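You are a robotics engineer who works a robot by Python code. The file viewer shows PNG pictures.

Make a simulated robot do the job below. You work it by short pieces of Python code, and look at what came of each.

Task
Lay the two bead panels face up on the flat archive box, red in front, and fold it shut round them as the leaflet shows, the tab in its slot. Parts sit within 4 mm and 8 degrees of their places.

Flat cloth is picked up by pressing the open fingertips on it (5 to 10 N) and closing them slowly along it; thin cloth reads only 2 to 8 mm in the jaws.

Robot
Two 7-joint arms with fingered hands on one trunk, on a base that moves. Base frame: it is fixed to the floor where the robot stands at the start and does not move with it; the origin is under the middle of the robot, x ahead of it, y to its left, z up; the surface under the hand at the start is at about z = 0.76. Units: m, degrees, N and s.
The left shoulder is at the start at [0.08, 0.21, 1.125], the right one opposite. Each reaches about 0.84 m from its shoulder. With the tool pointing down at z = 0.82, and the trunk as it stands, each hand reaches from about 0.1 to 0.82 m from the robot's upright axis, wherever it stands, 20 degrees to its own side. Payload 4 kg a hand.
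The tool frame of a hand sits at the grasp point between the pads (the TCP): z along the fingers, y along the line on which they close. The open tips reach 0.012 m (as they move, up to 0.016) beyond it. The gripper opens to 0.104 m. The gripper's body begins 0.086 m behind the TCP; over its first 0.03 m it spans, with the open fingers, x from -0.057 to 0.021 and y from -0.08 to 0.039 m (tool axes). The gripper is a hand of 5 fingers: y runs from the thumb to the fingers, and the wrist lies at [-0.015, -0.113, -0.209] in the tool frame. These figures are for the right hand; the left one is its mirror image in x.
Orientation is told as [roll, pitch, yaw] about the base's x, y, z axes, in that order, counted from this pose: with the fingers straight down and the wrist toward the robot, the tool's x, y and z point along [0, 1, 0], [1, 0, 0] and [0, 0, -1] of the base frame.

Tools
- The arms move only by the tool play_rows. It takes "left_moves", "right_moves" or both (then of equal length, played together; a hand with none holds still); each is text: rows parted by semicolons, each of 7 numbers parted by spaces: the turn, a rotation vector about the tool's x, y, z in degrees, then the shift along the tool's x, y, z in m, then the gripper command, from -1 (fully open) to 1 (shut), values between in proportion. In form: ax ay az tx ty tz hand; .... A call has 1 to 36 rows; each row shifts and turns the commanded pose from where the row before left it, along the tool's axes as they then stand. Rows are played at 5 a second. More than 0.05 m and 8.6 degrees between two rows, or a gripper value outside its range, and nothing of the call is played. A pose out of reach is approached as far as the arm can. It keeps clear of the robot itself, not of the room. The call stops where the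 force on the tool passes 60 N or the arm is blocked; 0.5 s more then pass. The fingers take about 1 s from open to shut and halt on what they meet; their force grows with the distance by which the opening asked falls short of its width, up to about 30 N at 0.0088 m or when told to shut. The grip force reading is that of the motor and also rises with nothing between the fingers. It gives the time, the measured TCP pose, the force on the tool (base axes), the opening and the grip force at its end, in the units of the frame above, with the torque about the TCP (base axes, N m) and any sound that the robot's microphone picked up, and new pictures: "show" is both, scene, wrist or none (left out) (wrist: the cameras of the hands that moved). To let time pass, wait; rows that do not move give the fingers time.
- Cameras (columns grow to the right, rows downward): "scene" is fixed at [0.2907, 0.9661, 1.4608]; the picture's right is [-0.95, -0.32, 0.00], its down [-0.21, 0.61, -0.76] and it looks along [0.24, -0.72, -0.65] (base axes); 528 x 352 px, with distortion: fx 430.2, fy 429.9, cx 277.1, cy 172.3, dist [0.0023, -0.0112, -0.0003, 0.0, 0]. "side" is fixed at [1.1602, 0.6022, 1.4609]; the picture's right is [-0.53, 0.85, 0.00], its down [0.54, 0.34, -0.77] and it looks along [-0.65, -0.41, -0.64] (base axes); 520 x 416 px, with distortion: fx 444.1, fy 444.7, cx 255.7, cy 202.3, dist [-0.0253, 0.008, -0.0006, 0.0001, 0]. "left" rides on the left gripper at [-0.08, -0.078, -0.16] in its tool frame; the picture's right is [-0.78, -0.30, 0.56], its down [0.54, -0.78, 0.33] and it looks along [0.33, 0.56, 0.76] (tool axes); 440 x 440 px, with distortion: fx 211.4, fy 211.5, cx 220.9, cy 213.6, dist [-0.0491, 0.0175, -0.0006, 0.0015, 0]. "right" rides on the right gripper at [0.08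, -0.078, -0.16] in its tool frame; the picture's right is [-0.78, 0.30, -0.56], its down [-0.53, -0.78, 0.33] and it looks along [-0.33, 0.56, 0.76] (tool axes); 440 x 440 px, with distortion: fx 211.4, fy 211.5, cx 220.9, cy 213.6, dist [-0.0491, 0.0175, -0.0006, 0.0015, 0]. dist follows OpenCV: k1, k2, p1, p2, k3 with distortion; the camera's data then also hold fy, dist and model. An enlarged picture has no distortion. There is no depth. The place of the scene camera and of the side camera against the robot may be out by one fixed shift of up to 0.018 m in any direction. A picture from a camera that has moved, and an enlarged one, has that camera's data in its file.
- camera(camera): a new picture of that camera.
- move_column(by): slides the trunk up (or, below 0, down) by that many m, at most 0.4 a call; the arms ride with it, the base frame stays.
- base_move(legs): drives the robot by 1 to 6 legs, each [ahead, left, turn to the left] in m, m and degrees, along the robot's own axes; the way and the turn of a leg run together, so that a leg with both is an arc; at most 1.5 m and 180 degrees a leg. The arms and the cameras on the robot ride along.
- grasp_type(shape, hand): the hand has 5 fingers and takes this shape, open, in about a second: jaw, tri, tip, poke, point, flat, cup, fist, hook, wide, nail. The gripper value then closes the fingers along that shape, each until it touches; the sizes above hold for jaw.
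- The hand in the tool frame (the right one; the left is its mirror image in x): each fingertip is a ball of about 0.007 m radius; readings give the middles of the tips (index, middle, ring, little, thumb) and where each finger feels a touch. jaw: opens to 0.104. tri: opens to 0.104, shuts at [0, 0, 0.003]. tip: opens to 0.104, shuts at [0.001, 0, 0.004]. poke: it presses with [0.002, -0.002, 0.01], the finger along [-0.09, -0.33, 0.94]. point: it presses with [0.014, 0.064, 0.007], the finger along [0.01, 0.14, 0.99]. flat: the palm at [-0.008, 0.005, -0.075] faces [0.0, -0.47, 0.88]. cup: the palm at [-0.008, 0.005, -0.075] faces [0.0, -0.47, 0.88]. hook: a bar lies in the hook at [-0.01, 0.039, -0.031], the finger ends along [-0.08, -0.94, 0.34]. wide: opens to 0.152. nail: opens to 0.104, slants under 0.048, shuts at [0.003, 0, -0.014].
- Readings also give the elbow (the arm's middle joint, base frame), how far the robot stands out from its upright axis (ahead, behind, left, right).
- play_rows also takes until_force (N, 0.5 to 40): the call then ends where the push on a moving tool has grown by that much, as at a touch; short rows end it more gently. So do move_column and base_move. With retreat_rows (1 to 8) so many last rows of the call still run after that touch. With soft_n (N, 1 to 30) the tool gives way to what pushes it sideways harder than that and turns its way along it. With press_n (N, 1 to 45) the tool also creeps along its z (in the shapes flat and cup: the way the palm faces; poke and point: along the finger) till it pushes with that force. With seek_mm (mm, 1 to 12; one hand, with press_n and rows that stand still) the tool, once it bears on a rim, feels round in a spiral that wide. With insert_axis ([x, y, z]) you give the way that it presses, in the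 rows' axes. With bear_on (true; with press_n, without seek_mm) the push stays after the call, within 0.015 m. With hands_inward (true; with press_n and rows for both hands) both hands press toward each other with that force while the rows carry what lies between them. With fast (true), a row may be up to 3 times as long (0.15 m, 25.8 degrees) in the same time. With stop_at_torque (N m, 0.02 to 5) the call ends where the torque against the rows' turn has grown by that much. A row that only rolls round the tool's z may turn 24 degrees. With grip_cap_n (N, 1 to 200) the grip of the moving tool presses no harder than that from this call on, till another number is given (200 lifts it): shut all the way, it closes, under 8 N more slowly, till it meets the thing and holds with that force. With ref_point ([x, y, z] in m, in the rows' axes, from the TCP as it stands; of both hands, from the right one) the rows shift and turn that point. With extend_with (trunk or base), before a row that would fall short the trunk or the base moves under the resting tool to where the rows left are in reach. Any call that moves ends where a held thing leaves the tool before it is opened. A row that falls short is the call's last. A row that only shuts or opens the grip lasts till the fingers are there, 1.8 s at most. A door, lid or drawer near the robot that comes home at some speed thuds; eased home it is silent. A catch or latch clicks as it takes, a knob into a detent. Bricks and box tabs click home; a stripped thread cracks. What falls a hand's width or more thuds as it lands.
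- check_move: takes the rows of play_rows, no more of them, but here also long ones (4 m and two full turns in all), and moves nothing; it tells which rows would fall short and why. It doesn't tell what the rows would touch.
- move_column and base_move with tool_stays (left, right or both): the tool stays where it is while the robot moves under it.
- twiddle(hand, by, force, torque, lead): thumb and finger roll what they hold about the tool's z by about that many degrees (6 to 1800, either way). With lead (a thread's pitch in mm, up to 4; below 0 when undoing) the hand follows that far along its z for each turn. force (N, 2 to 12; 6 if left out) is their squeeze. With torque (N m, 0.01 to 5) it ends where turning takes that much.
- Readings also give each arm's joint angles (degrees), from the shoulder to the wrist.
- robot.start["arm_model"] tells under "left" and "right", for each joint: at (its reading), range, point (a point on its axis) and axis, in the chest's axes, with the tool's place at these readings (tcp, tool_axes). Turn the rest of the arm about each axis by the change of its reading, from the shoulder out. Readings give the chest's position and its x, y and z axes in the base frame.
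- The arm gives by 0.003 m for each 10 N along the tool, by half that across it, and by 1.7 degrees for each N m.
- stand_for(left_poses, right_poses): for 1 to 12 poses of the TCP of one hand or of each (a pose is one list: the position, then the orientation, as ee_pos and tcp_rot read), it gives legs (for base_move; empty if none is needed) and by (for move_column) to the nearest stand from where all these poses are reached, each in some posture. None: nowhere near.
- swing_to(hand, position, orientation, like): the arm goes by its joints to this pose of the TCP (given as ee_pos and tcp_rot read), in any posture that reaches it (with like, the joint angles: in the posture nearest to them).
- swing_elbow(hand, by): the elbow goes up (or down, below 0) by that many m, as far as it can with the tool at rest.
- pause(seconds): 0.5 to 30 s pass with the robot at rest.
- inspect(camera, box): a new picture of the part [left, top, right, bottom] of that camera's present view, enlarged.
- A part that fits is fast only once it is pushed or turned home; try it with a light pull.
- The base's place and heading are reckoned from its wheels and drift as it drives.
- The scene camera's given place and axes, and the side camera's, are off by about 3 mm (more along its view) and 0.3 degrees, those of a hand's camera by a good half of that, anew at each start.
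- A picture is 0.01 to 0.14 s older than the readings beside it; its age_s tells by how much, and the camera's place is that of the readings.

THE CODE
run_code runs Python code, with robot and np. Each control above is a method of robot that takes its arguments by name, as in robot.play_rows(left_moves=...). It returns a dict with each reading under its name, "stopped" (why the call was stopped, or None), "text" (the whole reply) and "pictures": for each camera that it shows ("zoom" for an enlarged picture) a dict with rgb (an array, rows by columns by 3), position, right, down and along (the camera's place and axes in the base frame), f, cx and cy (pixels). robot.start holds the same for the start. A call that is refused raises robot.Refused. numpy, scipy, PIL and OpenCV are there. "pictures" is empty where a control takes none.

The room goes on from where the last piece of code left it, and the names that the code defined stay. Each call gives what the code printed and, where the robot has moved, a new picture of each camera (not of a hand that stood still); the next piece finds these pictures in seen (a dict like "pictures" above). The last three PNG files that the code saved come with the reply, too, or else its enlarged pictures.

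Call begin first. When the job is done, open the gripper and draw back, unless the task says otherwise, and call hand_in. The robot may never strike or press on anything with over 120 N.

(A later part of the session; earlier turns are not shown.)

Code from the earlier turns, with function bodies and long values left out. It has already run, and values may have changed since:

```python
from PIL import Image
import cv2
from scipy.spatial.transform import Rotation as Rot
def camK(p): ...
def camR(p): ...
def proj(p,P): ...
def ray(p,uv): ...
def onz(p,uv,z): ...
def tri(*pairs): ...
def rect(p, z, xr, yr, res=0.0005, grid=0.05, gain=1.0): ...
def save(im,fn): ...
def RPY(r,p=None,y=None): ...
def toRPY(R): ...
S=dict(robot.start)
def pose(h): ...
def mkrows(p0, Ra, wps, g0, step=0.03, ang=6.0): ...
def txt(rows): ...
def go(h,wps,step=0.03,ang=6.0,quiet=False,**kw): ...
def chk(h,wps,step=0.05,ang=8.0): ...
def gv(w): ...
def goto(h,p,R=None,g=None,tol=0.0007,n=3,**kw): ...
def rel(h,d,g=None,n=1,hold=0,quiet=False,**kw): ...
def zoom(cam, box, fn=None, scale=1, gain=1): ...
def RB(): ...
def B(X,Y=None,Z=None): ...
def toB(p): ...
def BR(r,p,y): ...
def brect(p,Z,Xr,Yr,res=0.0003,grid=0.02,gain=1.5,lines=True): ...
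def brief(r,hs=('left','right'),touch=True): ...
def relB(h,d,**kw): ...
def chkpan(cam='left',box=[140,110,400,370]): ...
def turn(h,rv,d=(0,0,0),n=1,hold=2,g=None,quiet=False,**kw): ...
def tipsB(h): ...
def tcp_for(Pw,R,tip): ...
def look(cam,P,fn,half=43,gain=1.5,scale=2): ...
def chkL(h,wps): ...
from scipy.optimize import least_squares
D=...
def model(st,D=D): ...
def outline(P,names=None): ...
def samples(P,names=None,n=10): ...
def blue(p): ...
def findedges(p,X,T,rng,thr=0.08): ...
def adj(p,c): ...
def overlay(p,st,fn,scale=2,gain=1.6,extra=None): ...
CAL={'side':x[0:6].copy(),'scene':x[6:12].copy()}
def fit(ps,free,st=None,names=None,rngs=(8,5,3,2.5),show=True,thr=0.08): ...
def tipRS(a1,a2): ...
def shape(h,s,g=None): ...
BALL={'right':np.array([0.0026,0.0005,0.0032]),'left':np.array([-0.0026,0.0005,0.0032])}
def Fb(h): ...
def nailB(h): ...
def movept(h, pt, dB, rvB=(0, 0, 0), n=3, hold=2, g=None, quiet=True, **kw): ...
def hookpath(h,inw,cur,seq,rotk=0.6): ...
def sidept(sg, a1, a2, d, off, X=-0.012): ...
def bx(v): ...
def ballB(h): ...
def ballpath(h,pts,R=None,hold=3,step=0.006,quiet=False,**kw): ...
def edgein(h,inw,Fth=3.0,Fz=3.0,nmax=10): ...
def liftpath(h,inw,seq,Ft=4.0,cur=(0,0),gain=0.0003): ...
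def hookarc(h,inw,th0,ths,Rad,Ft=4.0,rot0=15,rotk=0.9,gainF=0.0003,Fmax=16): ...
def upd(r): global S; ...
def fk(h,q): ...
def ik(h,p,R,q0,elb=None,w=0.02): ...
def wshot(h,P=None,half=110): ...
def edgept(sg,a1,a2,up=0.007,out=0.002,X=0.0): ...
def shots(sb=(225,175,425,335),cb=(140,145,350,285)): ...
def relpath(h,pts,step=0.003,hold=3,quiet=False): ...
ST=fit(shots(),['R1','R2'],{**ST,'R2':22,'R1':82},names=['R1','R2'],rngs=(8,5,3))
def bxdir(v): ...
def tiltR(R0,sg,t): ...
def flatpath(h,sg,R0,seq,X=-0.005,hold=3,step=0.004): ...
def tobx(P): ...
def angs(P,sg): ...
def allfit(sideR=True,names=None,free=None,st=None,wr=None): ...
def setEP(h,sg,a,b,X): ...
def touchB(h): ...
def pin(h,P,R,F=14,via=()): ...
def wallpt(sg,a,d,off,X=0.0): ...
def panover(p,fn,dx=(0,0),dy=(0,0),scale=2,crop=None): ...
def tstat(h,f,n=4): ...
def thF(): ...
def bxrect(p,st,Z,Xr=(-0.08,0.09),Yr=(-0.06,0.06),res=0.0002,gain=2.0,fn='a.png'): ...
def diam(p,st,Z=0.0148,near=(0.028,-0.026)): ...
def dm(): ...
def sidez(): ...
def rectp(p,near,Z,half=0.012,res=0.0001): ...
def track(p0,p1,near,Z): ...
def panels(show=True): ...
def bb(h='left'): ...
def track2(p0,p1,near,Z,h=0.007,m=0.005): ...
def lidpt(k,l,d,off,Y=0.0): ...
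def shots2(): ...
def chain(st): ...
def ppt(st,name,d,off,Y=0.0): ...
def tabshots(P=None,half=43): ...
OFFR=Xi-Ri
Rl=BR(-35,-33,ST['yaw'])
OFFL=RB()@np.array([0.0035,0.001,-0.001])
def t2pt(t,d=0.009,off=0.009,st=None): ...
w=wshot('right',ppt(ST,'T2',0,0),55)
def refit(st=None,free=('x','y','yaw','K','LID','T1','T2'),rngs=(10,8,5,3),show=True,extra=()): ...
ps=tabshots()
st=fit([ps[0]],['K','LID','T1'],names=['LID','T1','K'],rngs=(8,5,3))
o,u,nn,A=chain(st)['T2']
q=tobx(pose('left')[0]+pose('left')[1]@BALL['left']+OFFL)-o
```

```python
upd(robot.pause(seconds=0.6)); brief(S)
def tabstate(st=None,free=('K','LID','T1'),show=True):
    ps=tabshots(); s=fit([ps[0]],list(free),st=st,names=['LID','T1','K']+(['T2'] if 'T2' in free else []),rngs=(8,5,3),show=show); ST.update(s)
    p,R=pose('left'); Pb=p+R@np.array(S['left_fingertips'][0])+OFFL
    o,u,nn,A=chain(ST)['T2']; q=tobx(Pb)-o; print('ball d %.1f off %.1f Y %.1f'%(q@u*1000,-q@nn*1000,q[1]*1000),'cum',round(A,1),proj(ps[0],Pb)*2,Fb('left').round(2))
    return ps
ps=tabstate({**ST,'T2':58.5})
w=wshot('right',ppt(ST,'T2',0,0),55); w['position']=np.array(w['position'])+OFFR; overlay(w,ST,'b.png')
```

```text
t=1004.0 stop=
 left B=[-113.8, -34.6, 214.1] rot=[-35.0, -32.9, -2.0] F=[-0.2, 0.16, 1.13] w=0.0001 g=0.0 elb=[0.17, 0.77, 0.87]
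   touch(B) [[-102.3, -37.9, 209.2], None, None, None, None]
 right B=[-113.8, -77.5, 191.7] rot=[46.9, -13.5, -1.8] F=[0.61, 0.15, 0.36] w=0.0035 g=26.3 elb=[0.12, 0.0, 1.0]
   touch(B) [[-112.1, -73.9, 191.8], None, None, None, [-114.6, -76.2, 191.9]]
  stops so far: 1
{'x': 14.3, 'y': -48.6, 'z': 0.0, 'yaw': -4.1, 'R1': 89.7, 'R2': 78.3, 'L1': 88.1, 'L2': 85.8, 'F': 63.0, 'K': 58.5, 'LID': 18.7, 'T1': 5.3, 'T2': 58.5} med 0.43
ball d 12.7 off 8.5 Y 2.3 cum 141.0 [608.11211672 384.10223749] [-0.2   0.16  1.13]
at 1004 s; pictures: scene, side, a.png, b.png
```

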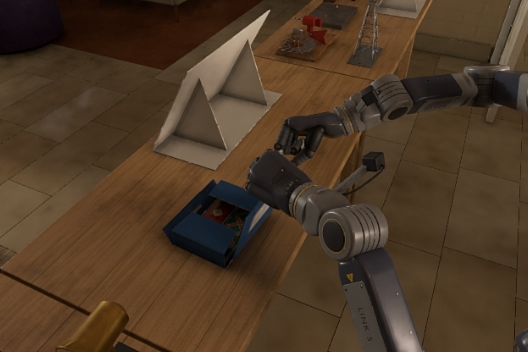

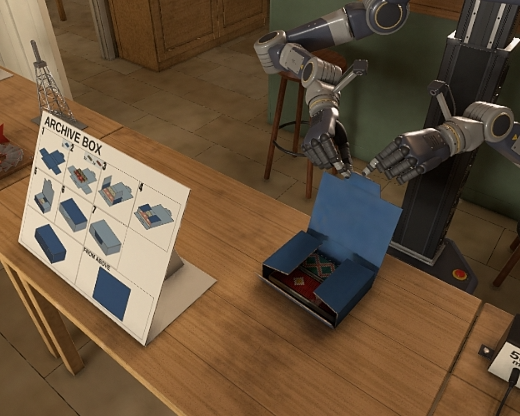

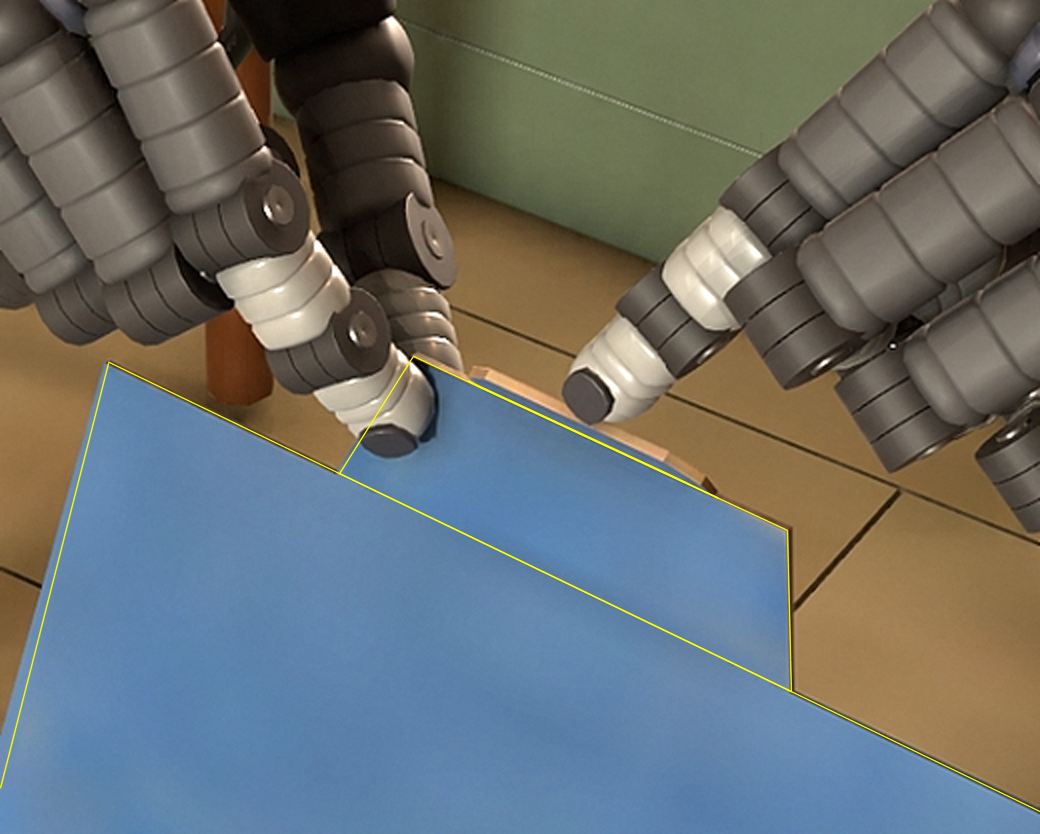

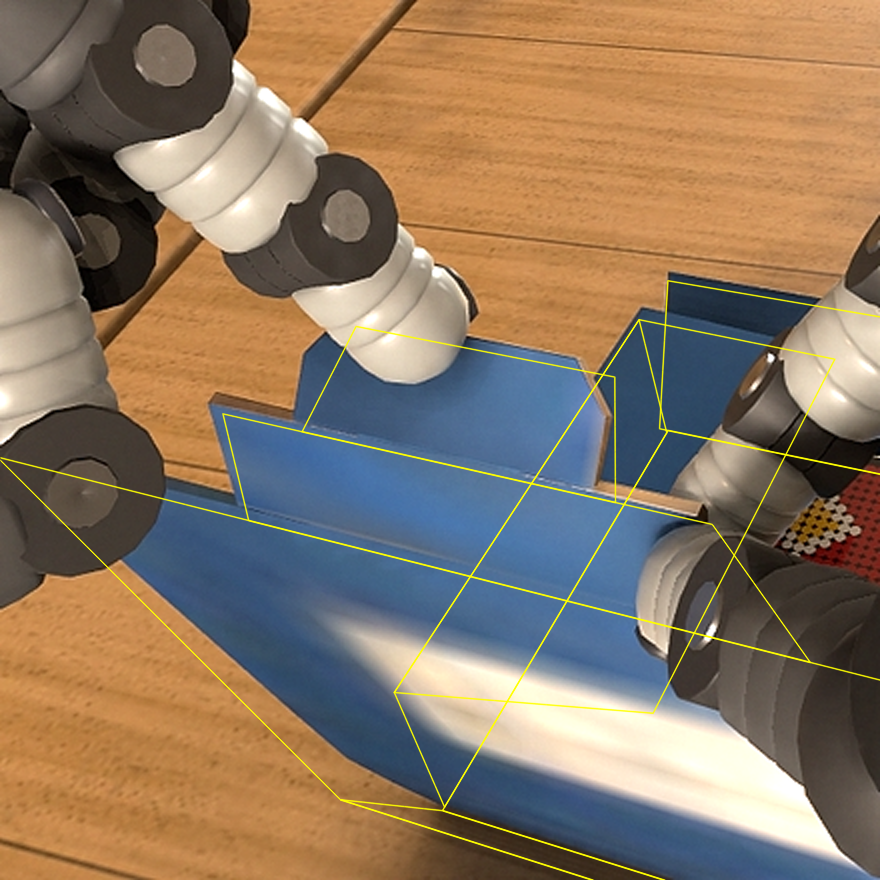

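```python
print(S['left_fingertips'][0])
def liveball(h,OFF): p,R=pose(h); return p+R@np.array(S[h+'_fingertips'][0])+OFF
def t2step(t,d=0.0085,off=0.0085,Y=0.0,hold=4):
    tgt=ppt({**ST,'T2':t},'T2',d,off,Y); dv=tgt-liveball('left',OFFL)
    rel('left',dv,n=max(2,int(np.linalg.norm(dv)/0.0015)+1),hold=hold,quiet=True)
    o,u,nn,A=chain({**ST,'T2':t})['T2']; q=tobx(liveball('left',OFFL))-o
    print(t,'d %.1f off %.1f Y %.1f'%(q@u*1000,-q@nn*1000,q[1]*1000),Fb('left').round(2),S['left_fingertips'][0],S['right_width'])
for t in (60,75,90,100): t2step(t)
ps=tabstate({**ST,'T2':98},free=('K','LID','T1','T2'))
w=wshot('right',ppt(ST,'T2',0,0),55); w['position']=np.array(w['position'])+OFFR; overlay(w,ST,'b.png')
```

```text
[-0.0013, 0.0059, 0.005]
60 d 3.4 off 9.5 Y 1.2 [1.83 1.79 2.24] [-0.002, 0.0002, 0.0029] 0.0032
75 d 9.1 off 9.9 Y -1.1 [-0.18  0.12  0.18] [-0.0025, 0.002, 0.0037] 0.0032
90 d 6.9 off 6.0 Y 0.0 [ 0.31 -0.05  0.41] [-0.0021, 0.0002, 0.0031] 0.0032
100 d 8.5 off 10.0 Y 1.8 [0.13 0.31 0.1 ] [-0.0024, -0.0002, 0.0031] 0.0032
{'x': 14.3, 'y': -48.6, 'z': 0.0, 'yaw': -4.1, 'R1': 89.7, 'R2': 78.3, 'L1': 88.1, 'L2': 85.8, 'F': 63.0, 'K': 63.8, 'LID': 12.4, 'T1': 6.0, 'T2': 101.1} med 0.41
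ball d 7.4 off 8.6 Y 1.8 cum 183.2 [584.64581926 415.27465913] [0.13 0.31 0.1 ]
at 1011 s; pictures: scene, left, side, a.png, b.png
```

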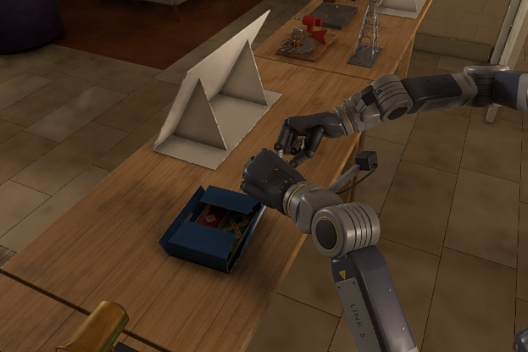

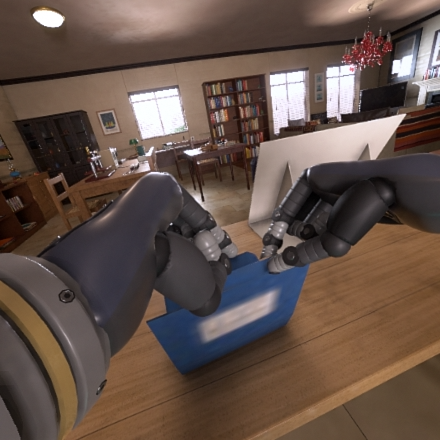

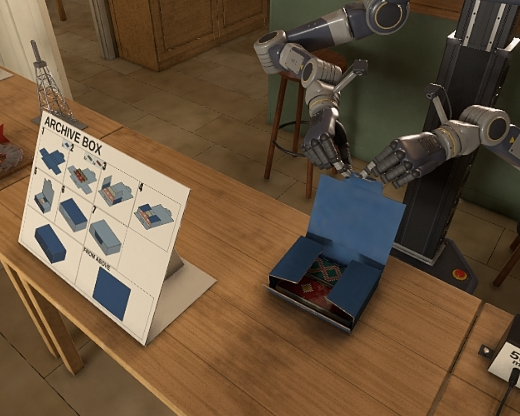

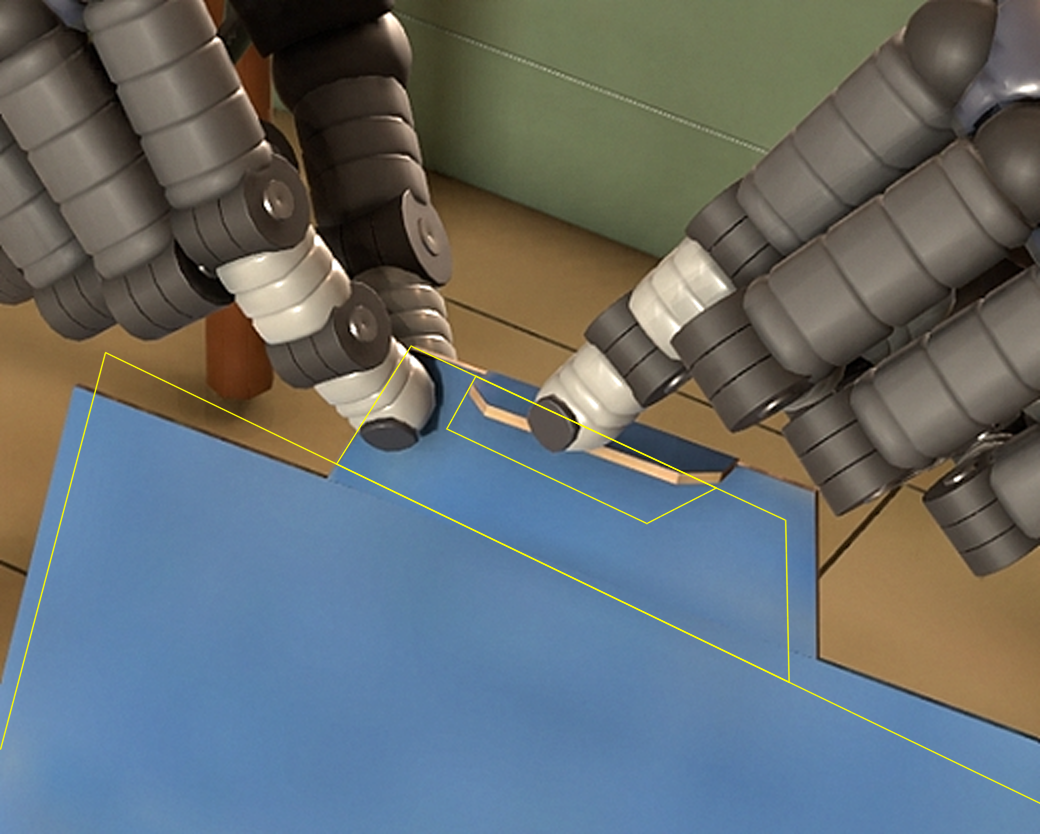

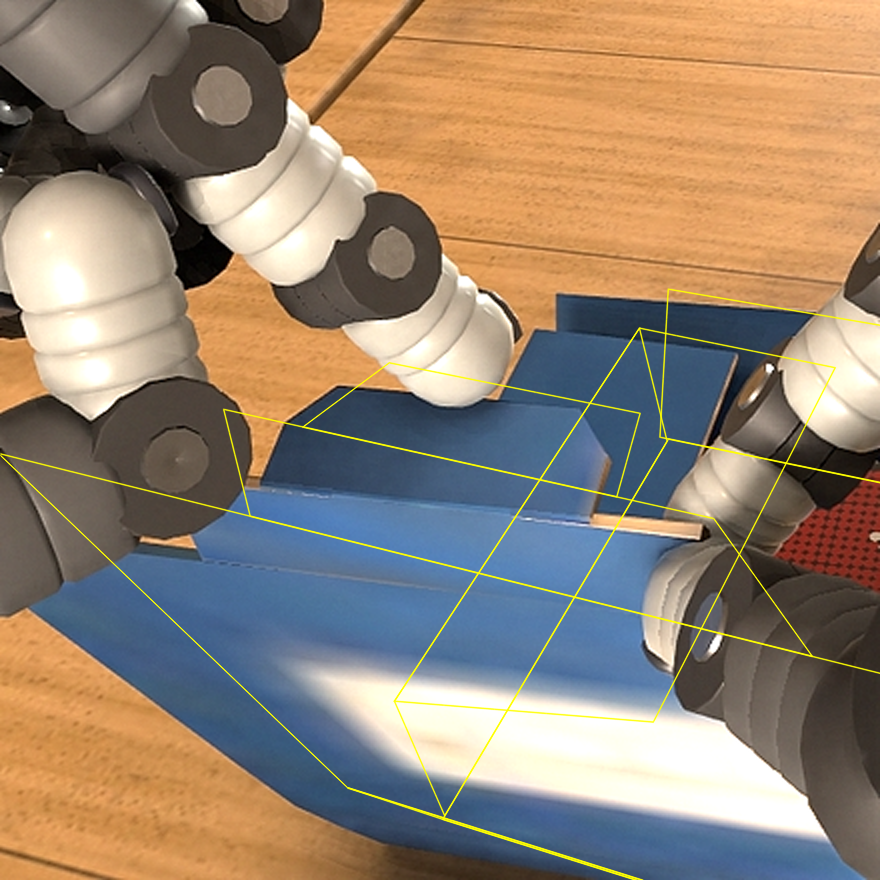

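```python
ps=refit({**ST,'yaw':4,'y':-0.034,'x':0.014,'T2':80,'T1':4},rngs=(16,12,8,5,3),free=('x','y','yaw','K','LID','T1'))
ps=tabstate(free=('K','LID','T1','T2'),show=False); overlay(ps[0],ST,'c.png')
```

```text
{'x': 16.3, 'y': -31.1, 'z': 0.0, 'yaw': 3.9, 'R1': 89.7, 'R2': 78.3, 'L1': 88.1, 'L2': 85.8, 'F': 63.0, 'K': 63.8, 'LID': 12.4, 'T1': 4, 'T2': 80} med 1.06
{'x': 16.9, 'y': -31.1, 'z': 0.0, 'yaw': 4.2, 'R1': 89.7, 'R2': 78.3, 'L1': 88.1, 'L2': 85.8, 'F': 63.0, 'K': 63.9, 'LID': 5.6, 'T1': 18.8, 'T2': 80} med 1.08
{'x': 16.9, 'y': -31.1, 'z': 0.0, 'yaw': 4.2, 'R1': 89.7, 'R2': 78.3, 'L1': 88.1, 'L2': 85.8, 'F': 63.0, 'K': 81.1, 'LID': -15.0, 'T1': 8.4, 'T2': 94.8} med 0.59
ball d 19.7 off 8.8 Y 1.1 cum 169.3 [560.44581926 427.27465913] [0.13 0.31 0.1 ]
at 1011 s; pictures: a.png, b.png, c.png
```

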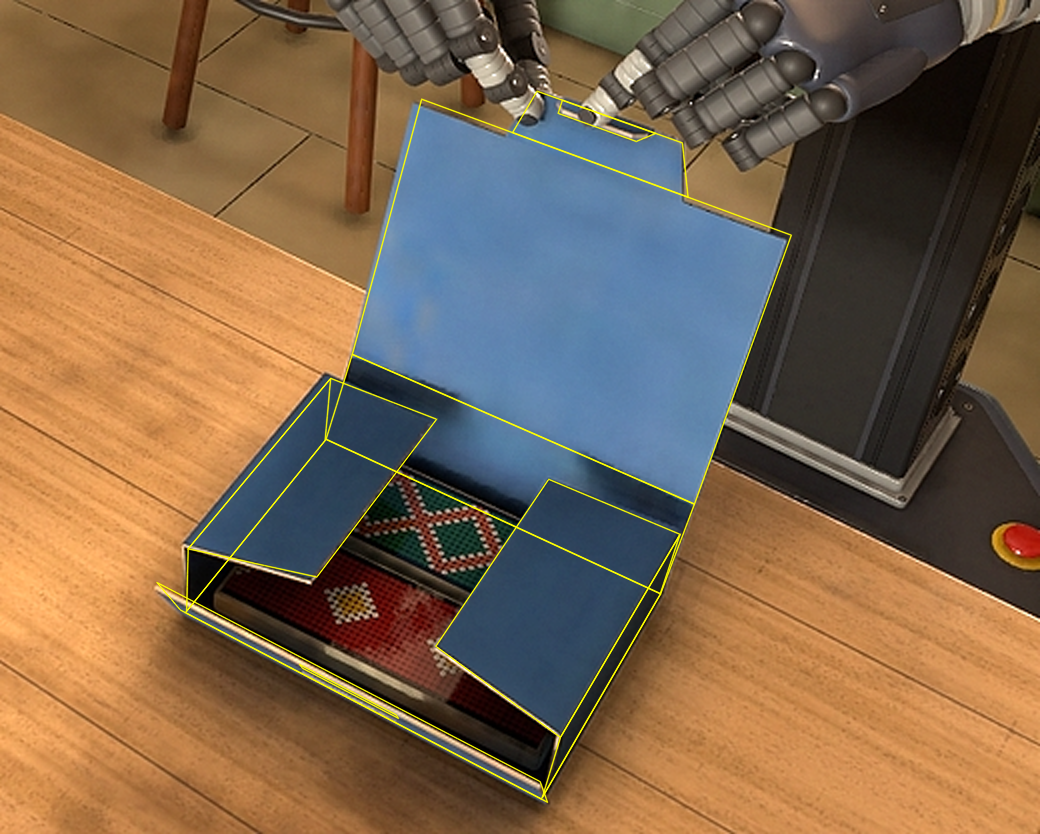

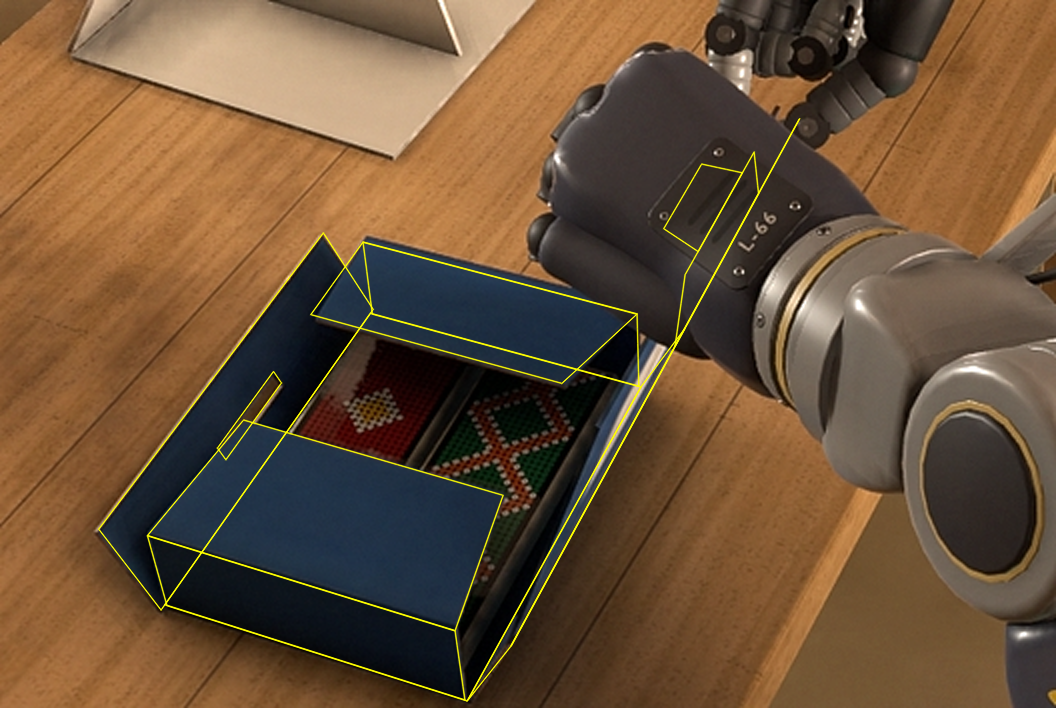

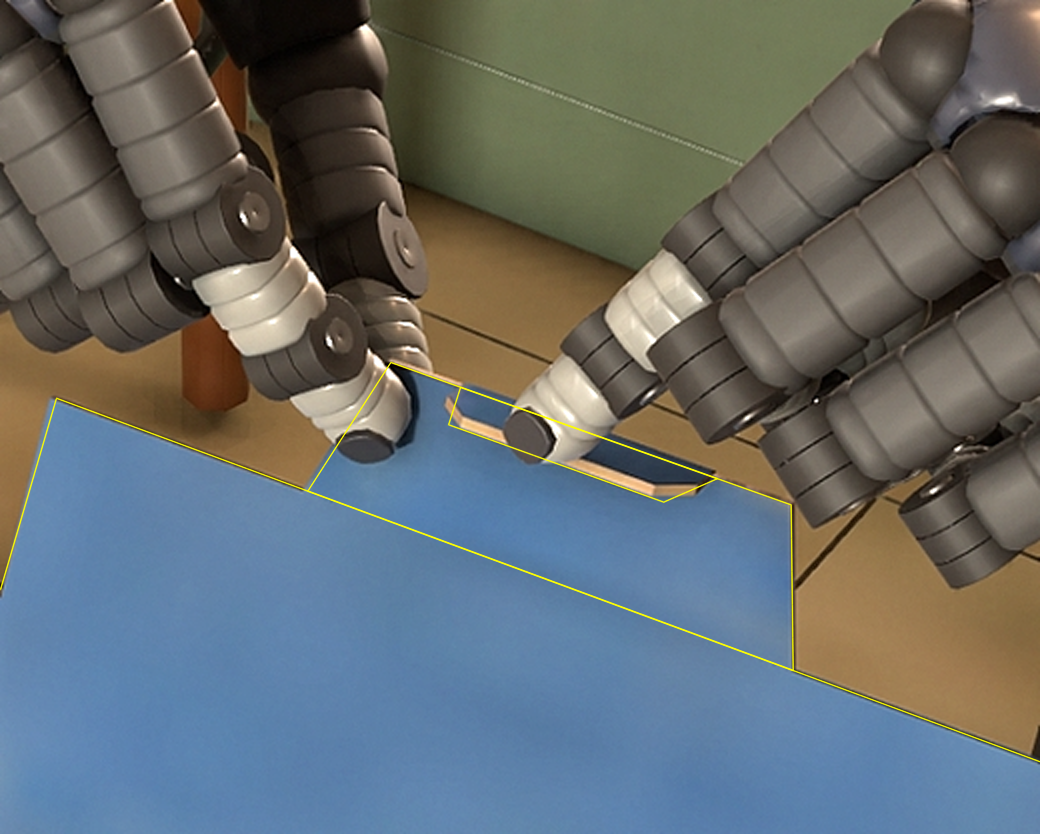

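```python
T2SH=dict(w0=0.0218,w1=0.0232,d1=0.0085,w2=0.0181)
def tabmodel(H,yaw,roll,A1,t2):
    Rm=RB()@Rot.from_euler('xz',[roll,yaw],degrees=True).as_matrix(); Y=Rm[:,1]
    def un(A): A=np.radians(A); return Rm@np.array([-np.cos(A),0,np.sin(A)]),Rm@np.array([np.sin(A),0,np.cos(A)])
    u1,n1=un(A1); u2,n2=un(A1+t2); return Y,u1,n1,u2,n2
def pinchpt():
    p,R=pose('right'); f=np.array(S['right_fingertips']); return p+R@((f[0]+f[4])/2)+OFFR
def tabfit(p,x0,show='a.png',fixt2=False):
    Pp=pinchpt()
    def geo(x):
        H=Pp+RB()@x[:3]; Y,u1,n1,u2,n2=tabmodel(H,*x[3:7]); Bs=H-u1*D['tf']
        t1=[Bs-Y*D['b'],Bs-Y*D['tf0'],H-Y*D['tf1'],H-Y*0.0218],[H+Y*0.0218,H+Y*D['tf1'],Bs+Y*D['tf0'],Bs+Y*D['b']]
        t2=[H-Y*T2SH['w0'],H+u2*T2SH['d1']-Y*T2SH['w1'],H+u2*D['tb']-Y*T2SH['w2'],H+u2*D['tb']+Y*T2SH['w2'],H+u2*T2SH['d1']+Y*T2SH['w1'],H+Y*T2SH['w0']]
        return H,(Y,u1,n1,u2,n2),[np.array(t1[0]),np.array(t1[1]),np.array(t2)]
    def smp(x):
        X=[];T=[]
        for pl in geo(x)[2]:
            for a,b in zip(pl[:-1],pl[1:]):
                n=max(2,int(np.linalg.norm(b-a)/0.002))
                for t in np.linspace(0.15,0.85,n): X.append(a+(b-a)*t); T.append((b-a)/np.linalg.norm(b-a))
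        return X,T
    x=np.array(x0,float); xs=np.array([.001]*3+[1]*4)
    for rng in (12,8,5,3):
        X,T=map(np.array,smp(x)); u_,nr,ok=findedges(p,X,T,rng,0.08); n0=len(X)
        def res(x):
            X=np.array(smp(x)[0]); H,(Y,u1,n1,u2,n2),_=geo(x)
            if len(X)!=n0: X=np.resize(X,(n0,3))
            return np.r_[(((proj(p,X)-u_)*nr).sum(1))[ok]/1.0,((Pp-H)@n1+0.001)/0.0001,((Pp-H)@Y+0.031)/0.002,((Pp-H)@u1+0.0085)/0.002,x[4]/0.3,(x[3]-x0[3])/1.0,(x[6]-x0[6])/(0.01 if fixt2 else 20)]
        x=least_squares(res,x,loss='soft_l1',x_scale=xs).x
    H,fr,pls=geo(x)
    if show:
        im=cv2.resize(np.clip(p['rgb']*1.3,0,255).astype(np.uint8),None,fx=2,fy=2,interpolation=cv2.INTER_CUBIC)
        for pl in pls: cv2.polylines(im,[np.round(((proj(p,pl)+.5)*2-.5)*16).astype(np.int32)],False,(255,0,255),1,cv2.LINE_AA,4)
        Image.fromarray(im).save(show)
    q=liveball('left',OFFL)-H
    print('x',(x[:3]*1000).round(1),x[3:].round(1),'pinch d,Y',round((Pp-H)@fr[1]*1000,1),round((Pp-H)@fr[0]*1000,1),'ball d %.1f off %.1f Y %.1f'%(q@fr[3]*1000,-q@fr[4]*1000,q@fr[0]*1000))
    return x,H,fr
def sidetab(): return adj(look('side',pinchpt()+bxdir([0,0.031,0.005]),None,43),CAL['side'])
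tx,H,fr=tabfit(sidetab(),[-0.002,0.031,0.0085,4.2,0,80,85])
```

```text
x [-4.1 32.3  8.9] [ 4.9 -0.3 75.1 94.1] pinch d,Y -9.2 -32.4 ball d 16.5 off 7.3 Y 0.3
at 1011 s; pictures: a.png
```

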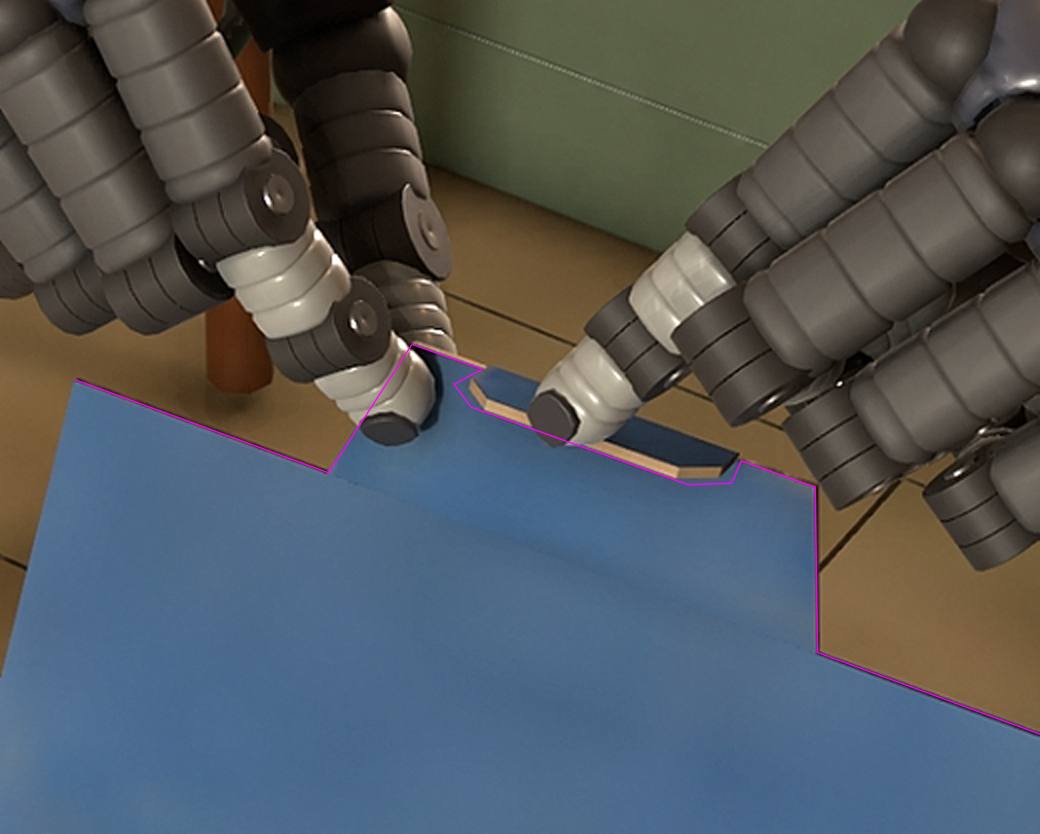

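```python
T2SH=dict(w0=0.0214,w1=0.0214,d1=0.009,w2=0.0165)
relB('left',[-0.002,0,0.012],n=4,hold=4,quiet=True)
tx[6]=75
tx,H,fr=tabfit(sidetab(),tx)
w=wshot('right',H,55); Image.fromarray(np.clip(w['rgb']*1.2,0,255).astype(np.uint8)).resize((880,880),Image.LANCZOS).save('b.png')
```

```text
x [-4.1 32.2  9. ] [ 4.7 -0.2 74.8 86.2] pinch d,Y -9.2 -32.4 ball d 18.2 off 17.0 Y -0.6
at 1013 s; pictures: scene, left, side, a.png, b.png
```

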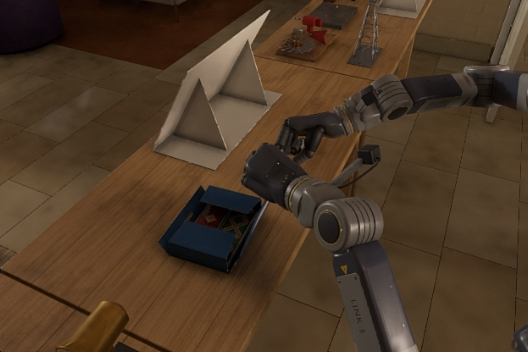

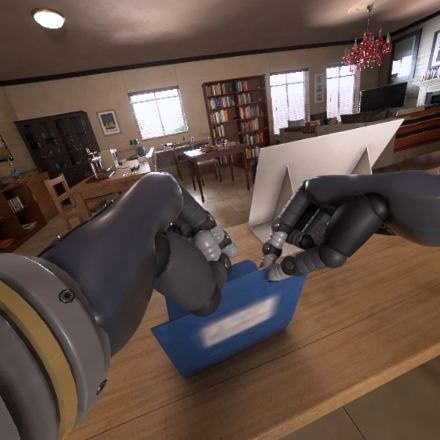

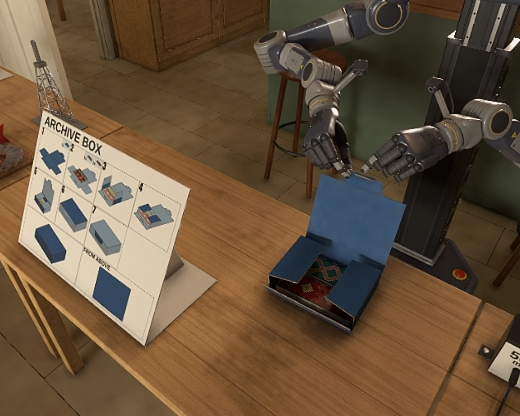

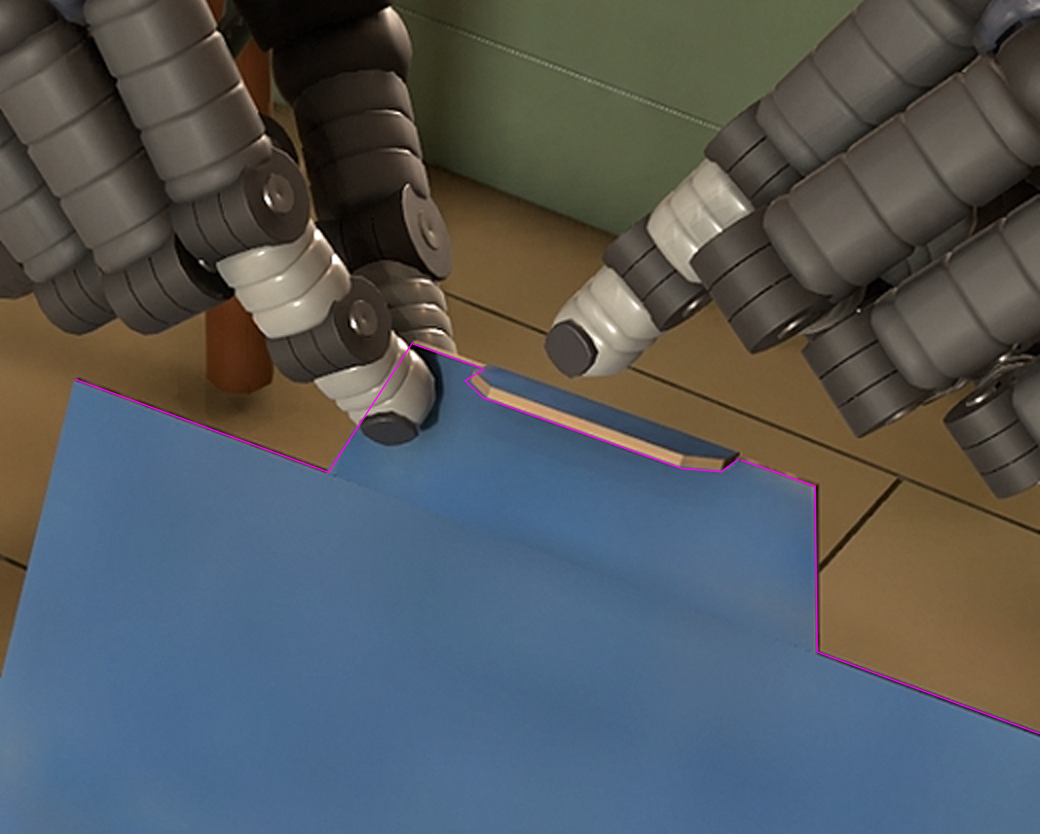

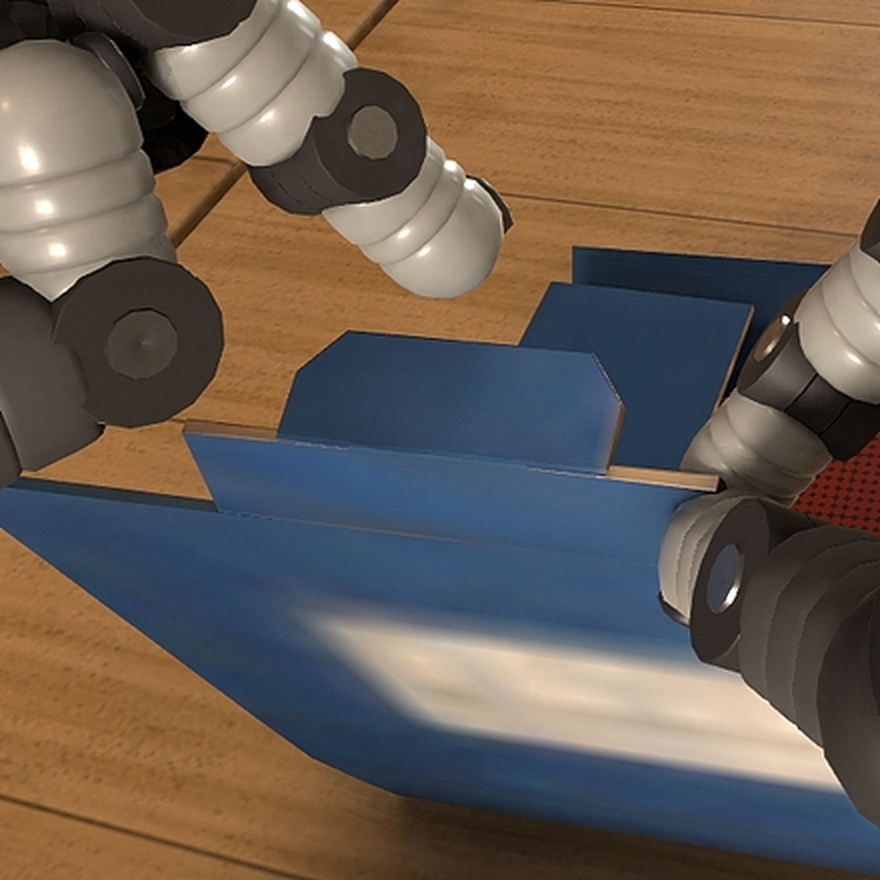

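```python
def t2tgt(t,d=0.009,off=0.007,Yo=-0.004):
    Y,u1,n1,u2,n2=tabmodel(H,tx[3],tx[4],tx[5],t); return H-0.002*n1+u2*d-n2*off+Y*Yo
def stepto(h,OFF,tgt,hold=3,ds=0.0015):
    dv=tgt-(pose(h)[0]+pose(h)[1]@BALL[h]+OFF)
    rel(h,dv,n=max(2,int(np.linalg.norm(dv)/ds)+1),hold=hold,quiet=True)
    print((RB().T@(liveball(h,OFF)-tgt)*1000).round(1),Fb(h).round(2))
stepto('left',OFFL,t2tgt(78,off=0.013),ds=0.003)
stepto('left',OFFL,t2tgt(82))
stepto('left',OFFL,t2tgt(100))
stepto('left',OFFL,t2tgt(118))
upd(robot.pause(seconds=0.6))
tx[6]=120; tx,H,fr=tabfit(sidetab(),tx)
w=wshot('right',H,55); Image.fromarray(np.clip(w['rgb']*1.2,0,255).astype(np.uint8)).resize((880,880),Image.LANCZOS).save('b.png')
```

```text
[-1.  -0.   0.2] [ 0.   -0.22 -0.12]
[ 0.5  1.8 -1.4] [-0.05  0.01  0.35]
[-0.2 -1.6 -0.9] [ 0.45 -0.23  0.89]
[1.7 1.4 0. ] [ 0.18 -0.08  0.4 ]
x [-4.2 32.5  8.4] [  5.   -0.7  74.9 121.6] pinch d,Y -8.8 -32.7 ball d 7.6 off 6.1 Y -3.6
at 1020 s; pictures: scene, left, side, a.png, b.png
```

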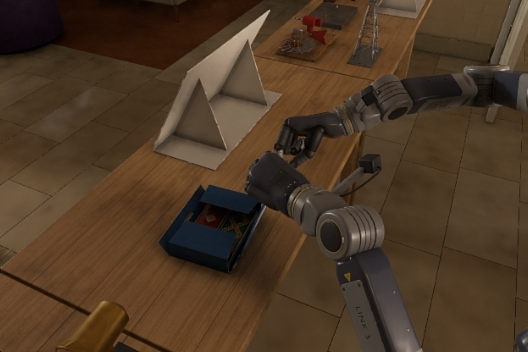

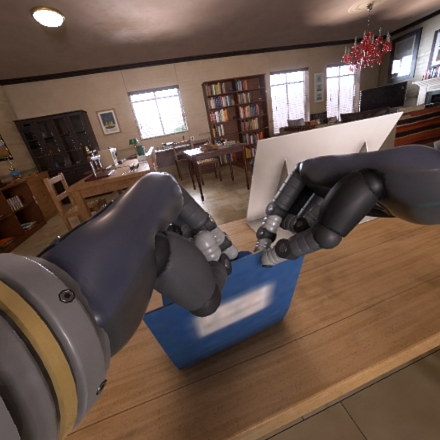

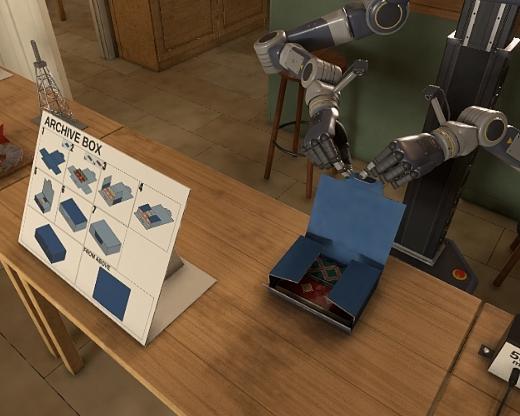

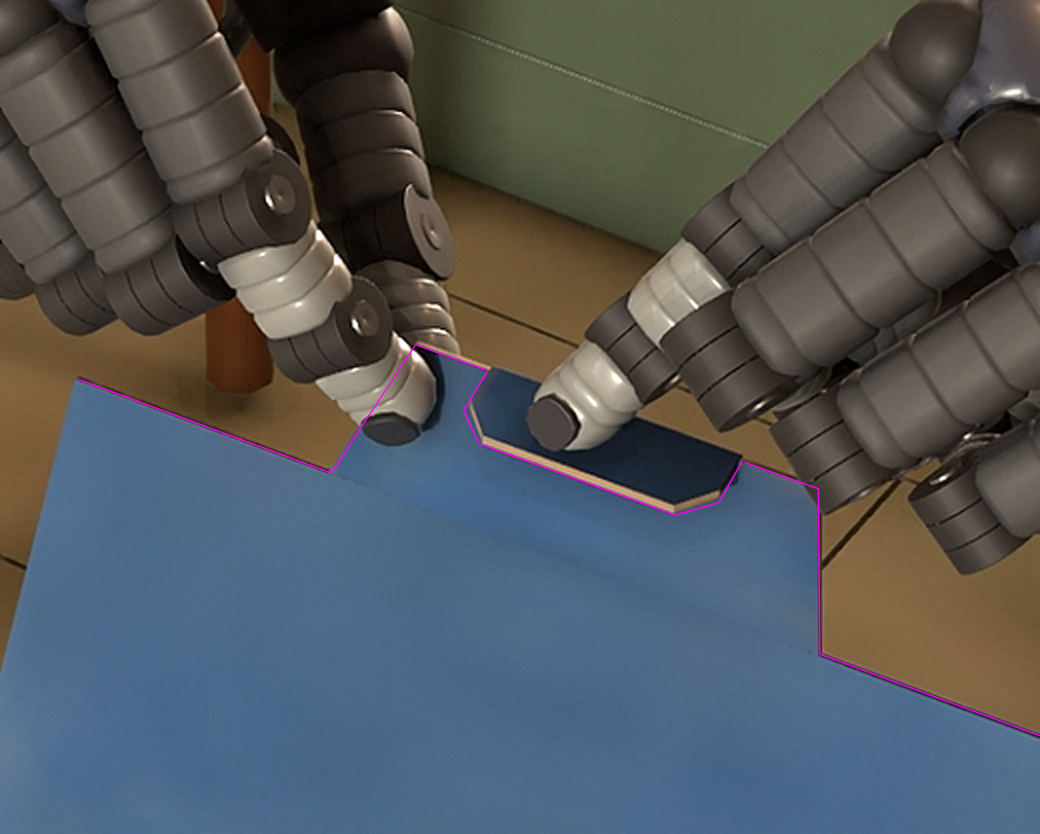

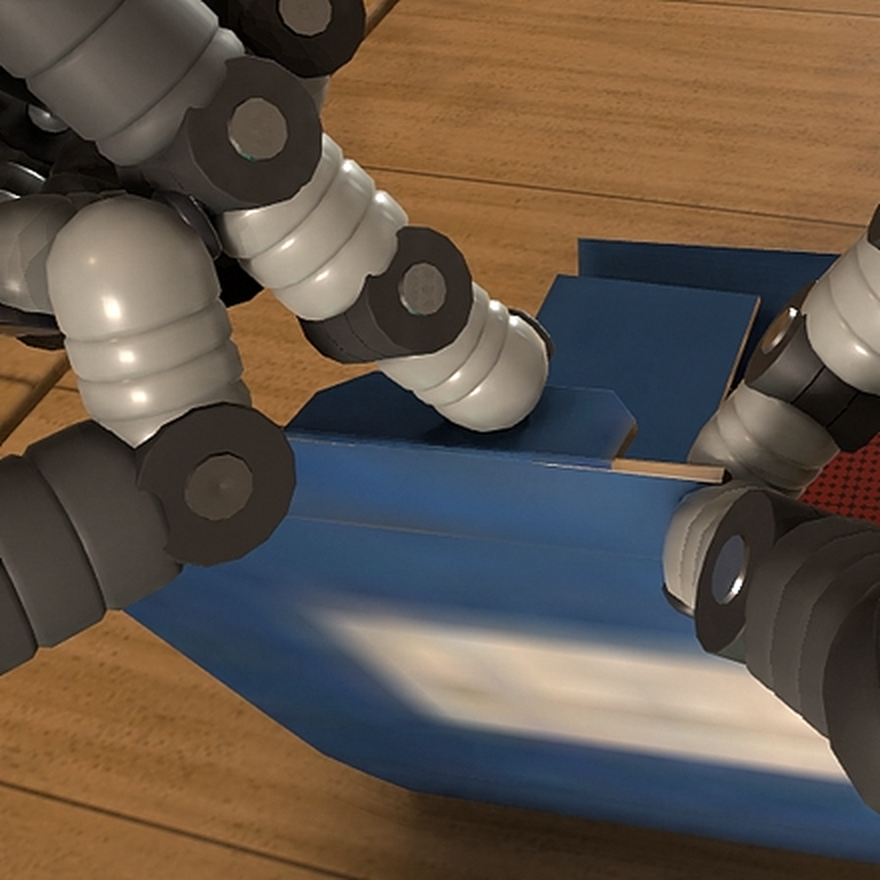

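```python
upd(robot.pause(seconds=4))
relB('left',[0.003,0,0.016],n=5,hold=4,quiet=True)
upd(robot.pause(seconds=1))
tx[6]=98; tx,H,fr=tabfit(sidetab(),tx)
w=wshot('right',H,37); Image.fromarray(np.clip(w['rgb']*1.2,0,255).astype(np.uint8)).resize((880,880),Image.LANCZOS).save('b.png')
```

```text
x [-3.9 32.4  8.7] [  4.7  -0.3  75.4 111.8] pinch d,Y -8.9 -32.6 ball d 9.4 off 19.8 Y -1.7
at 1027 s; pictures: scene, left, side, a.png, b.png
```

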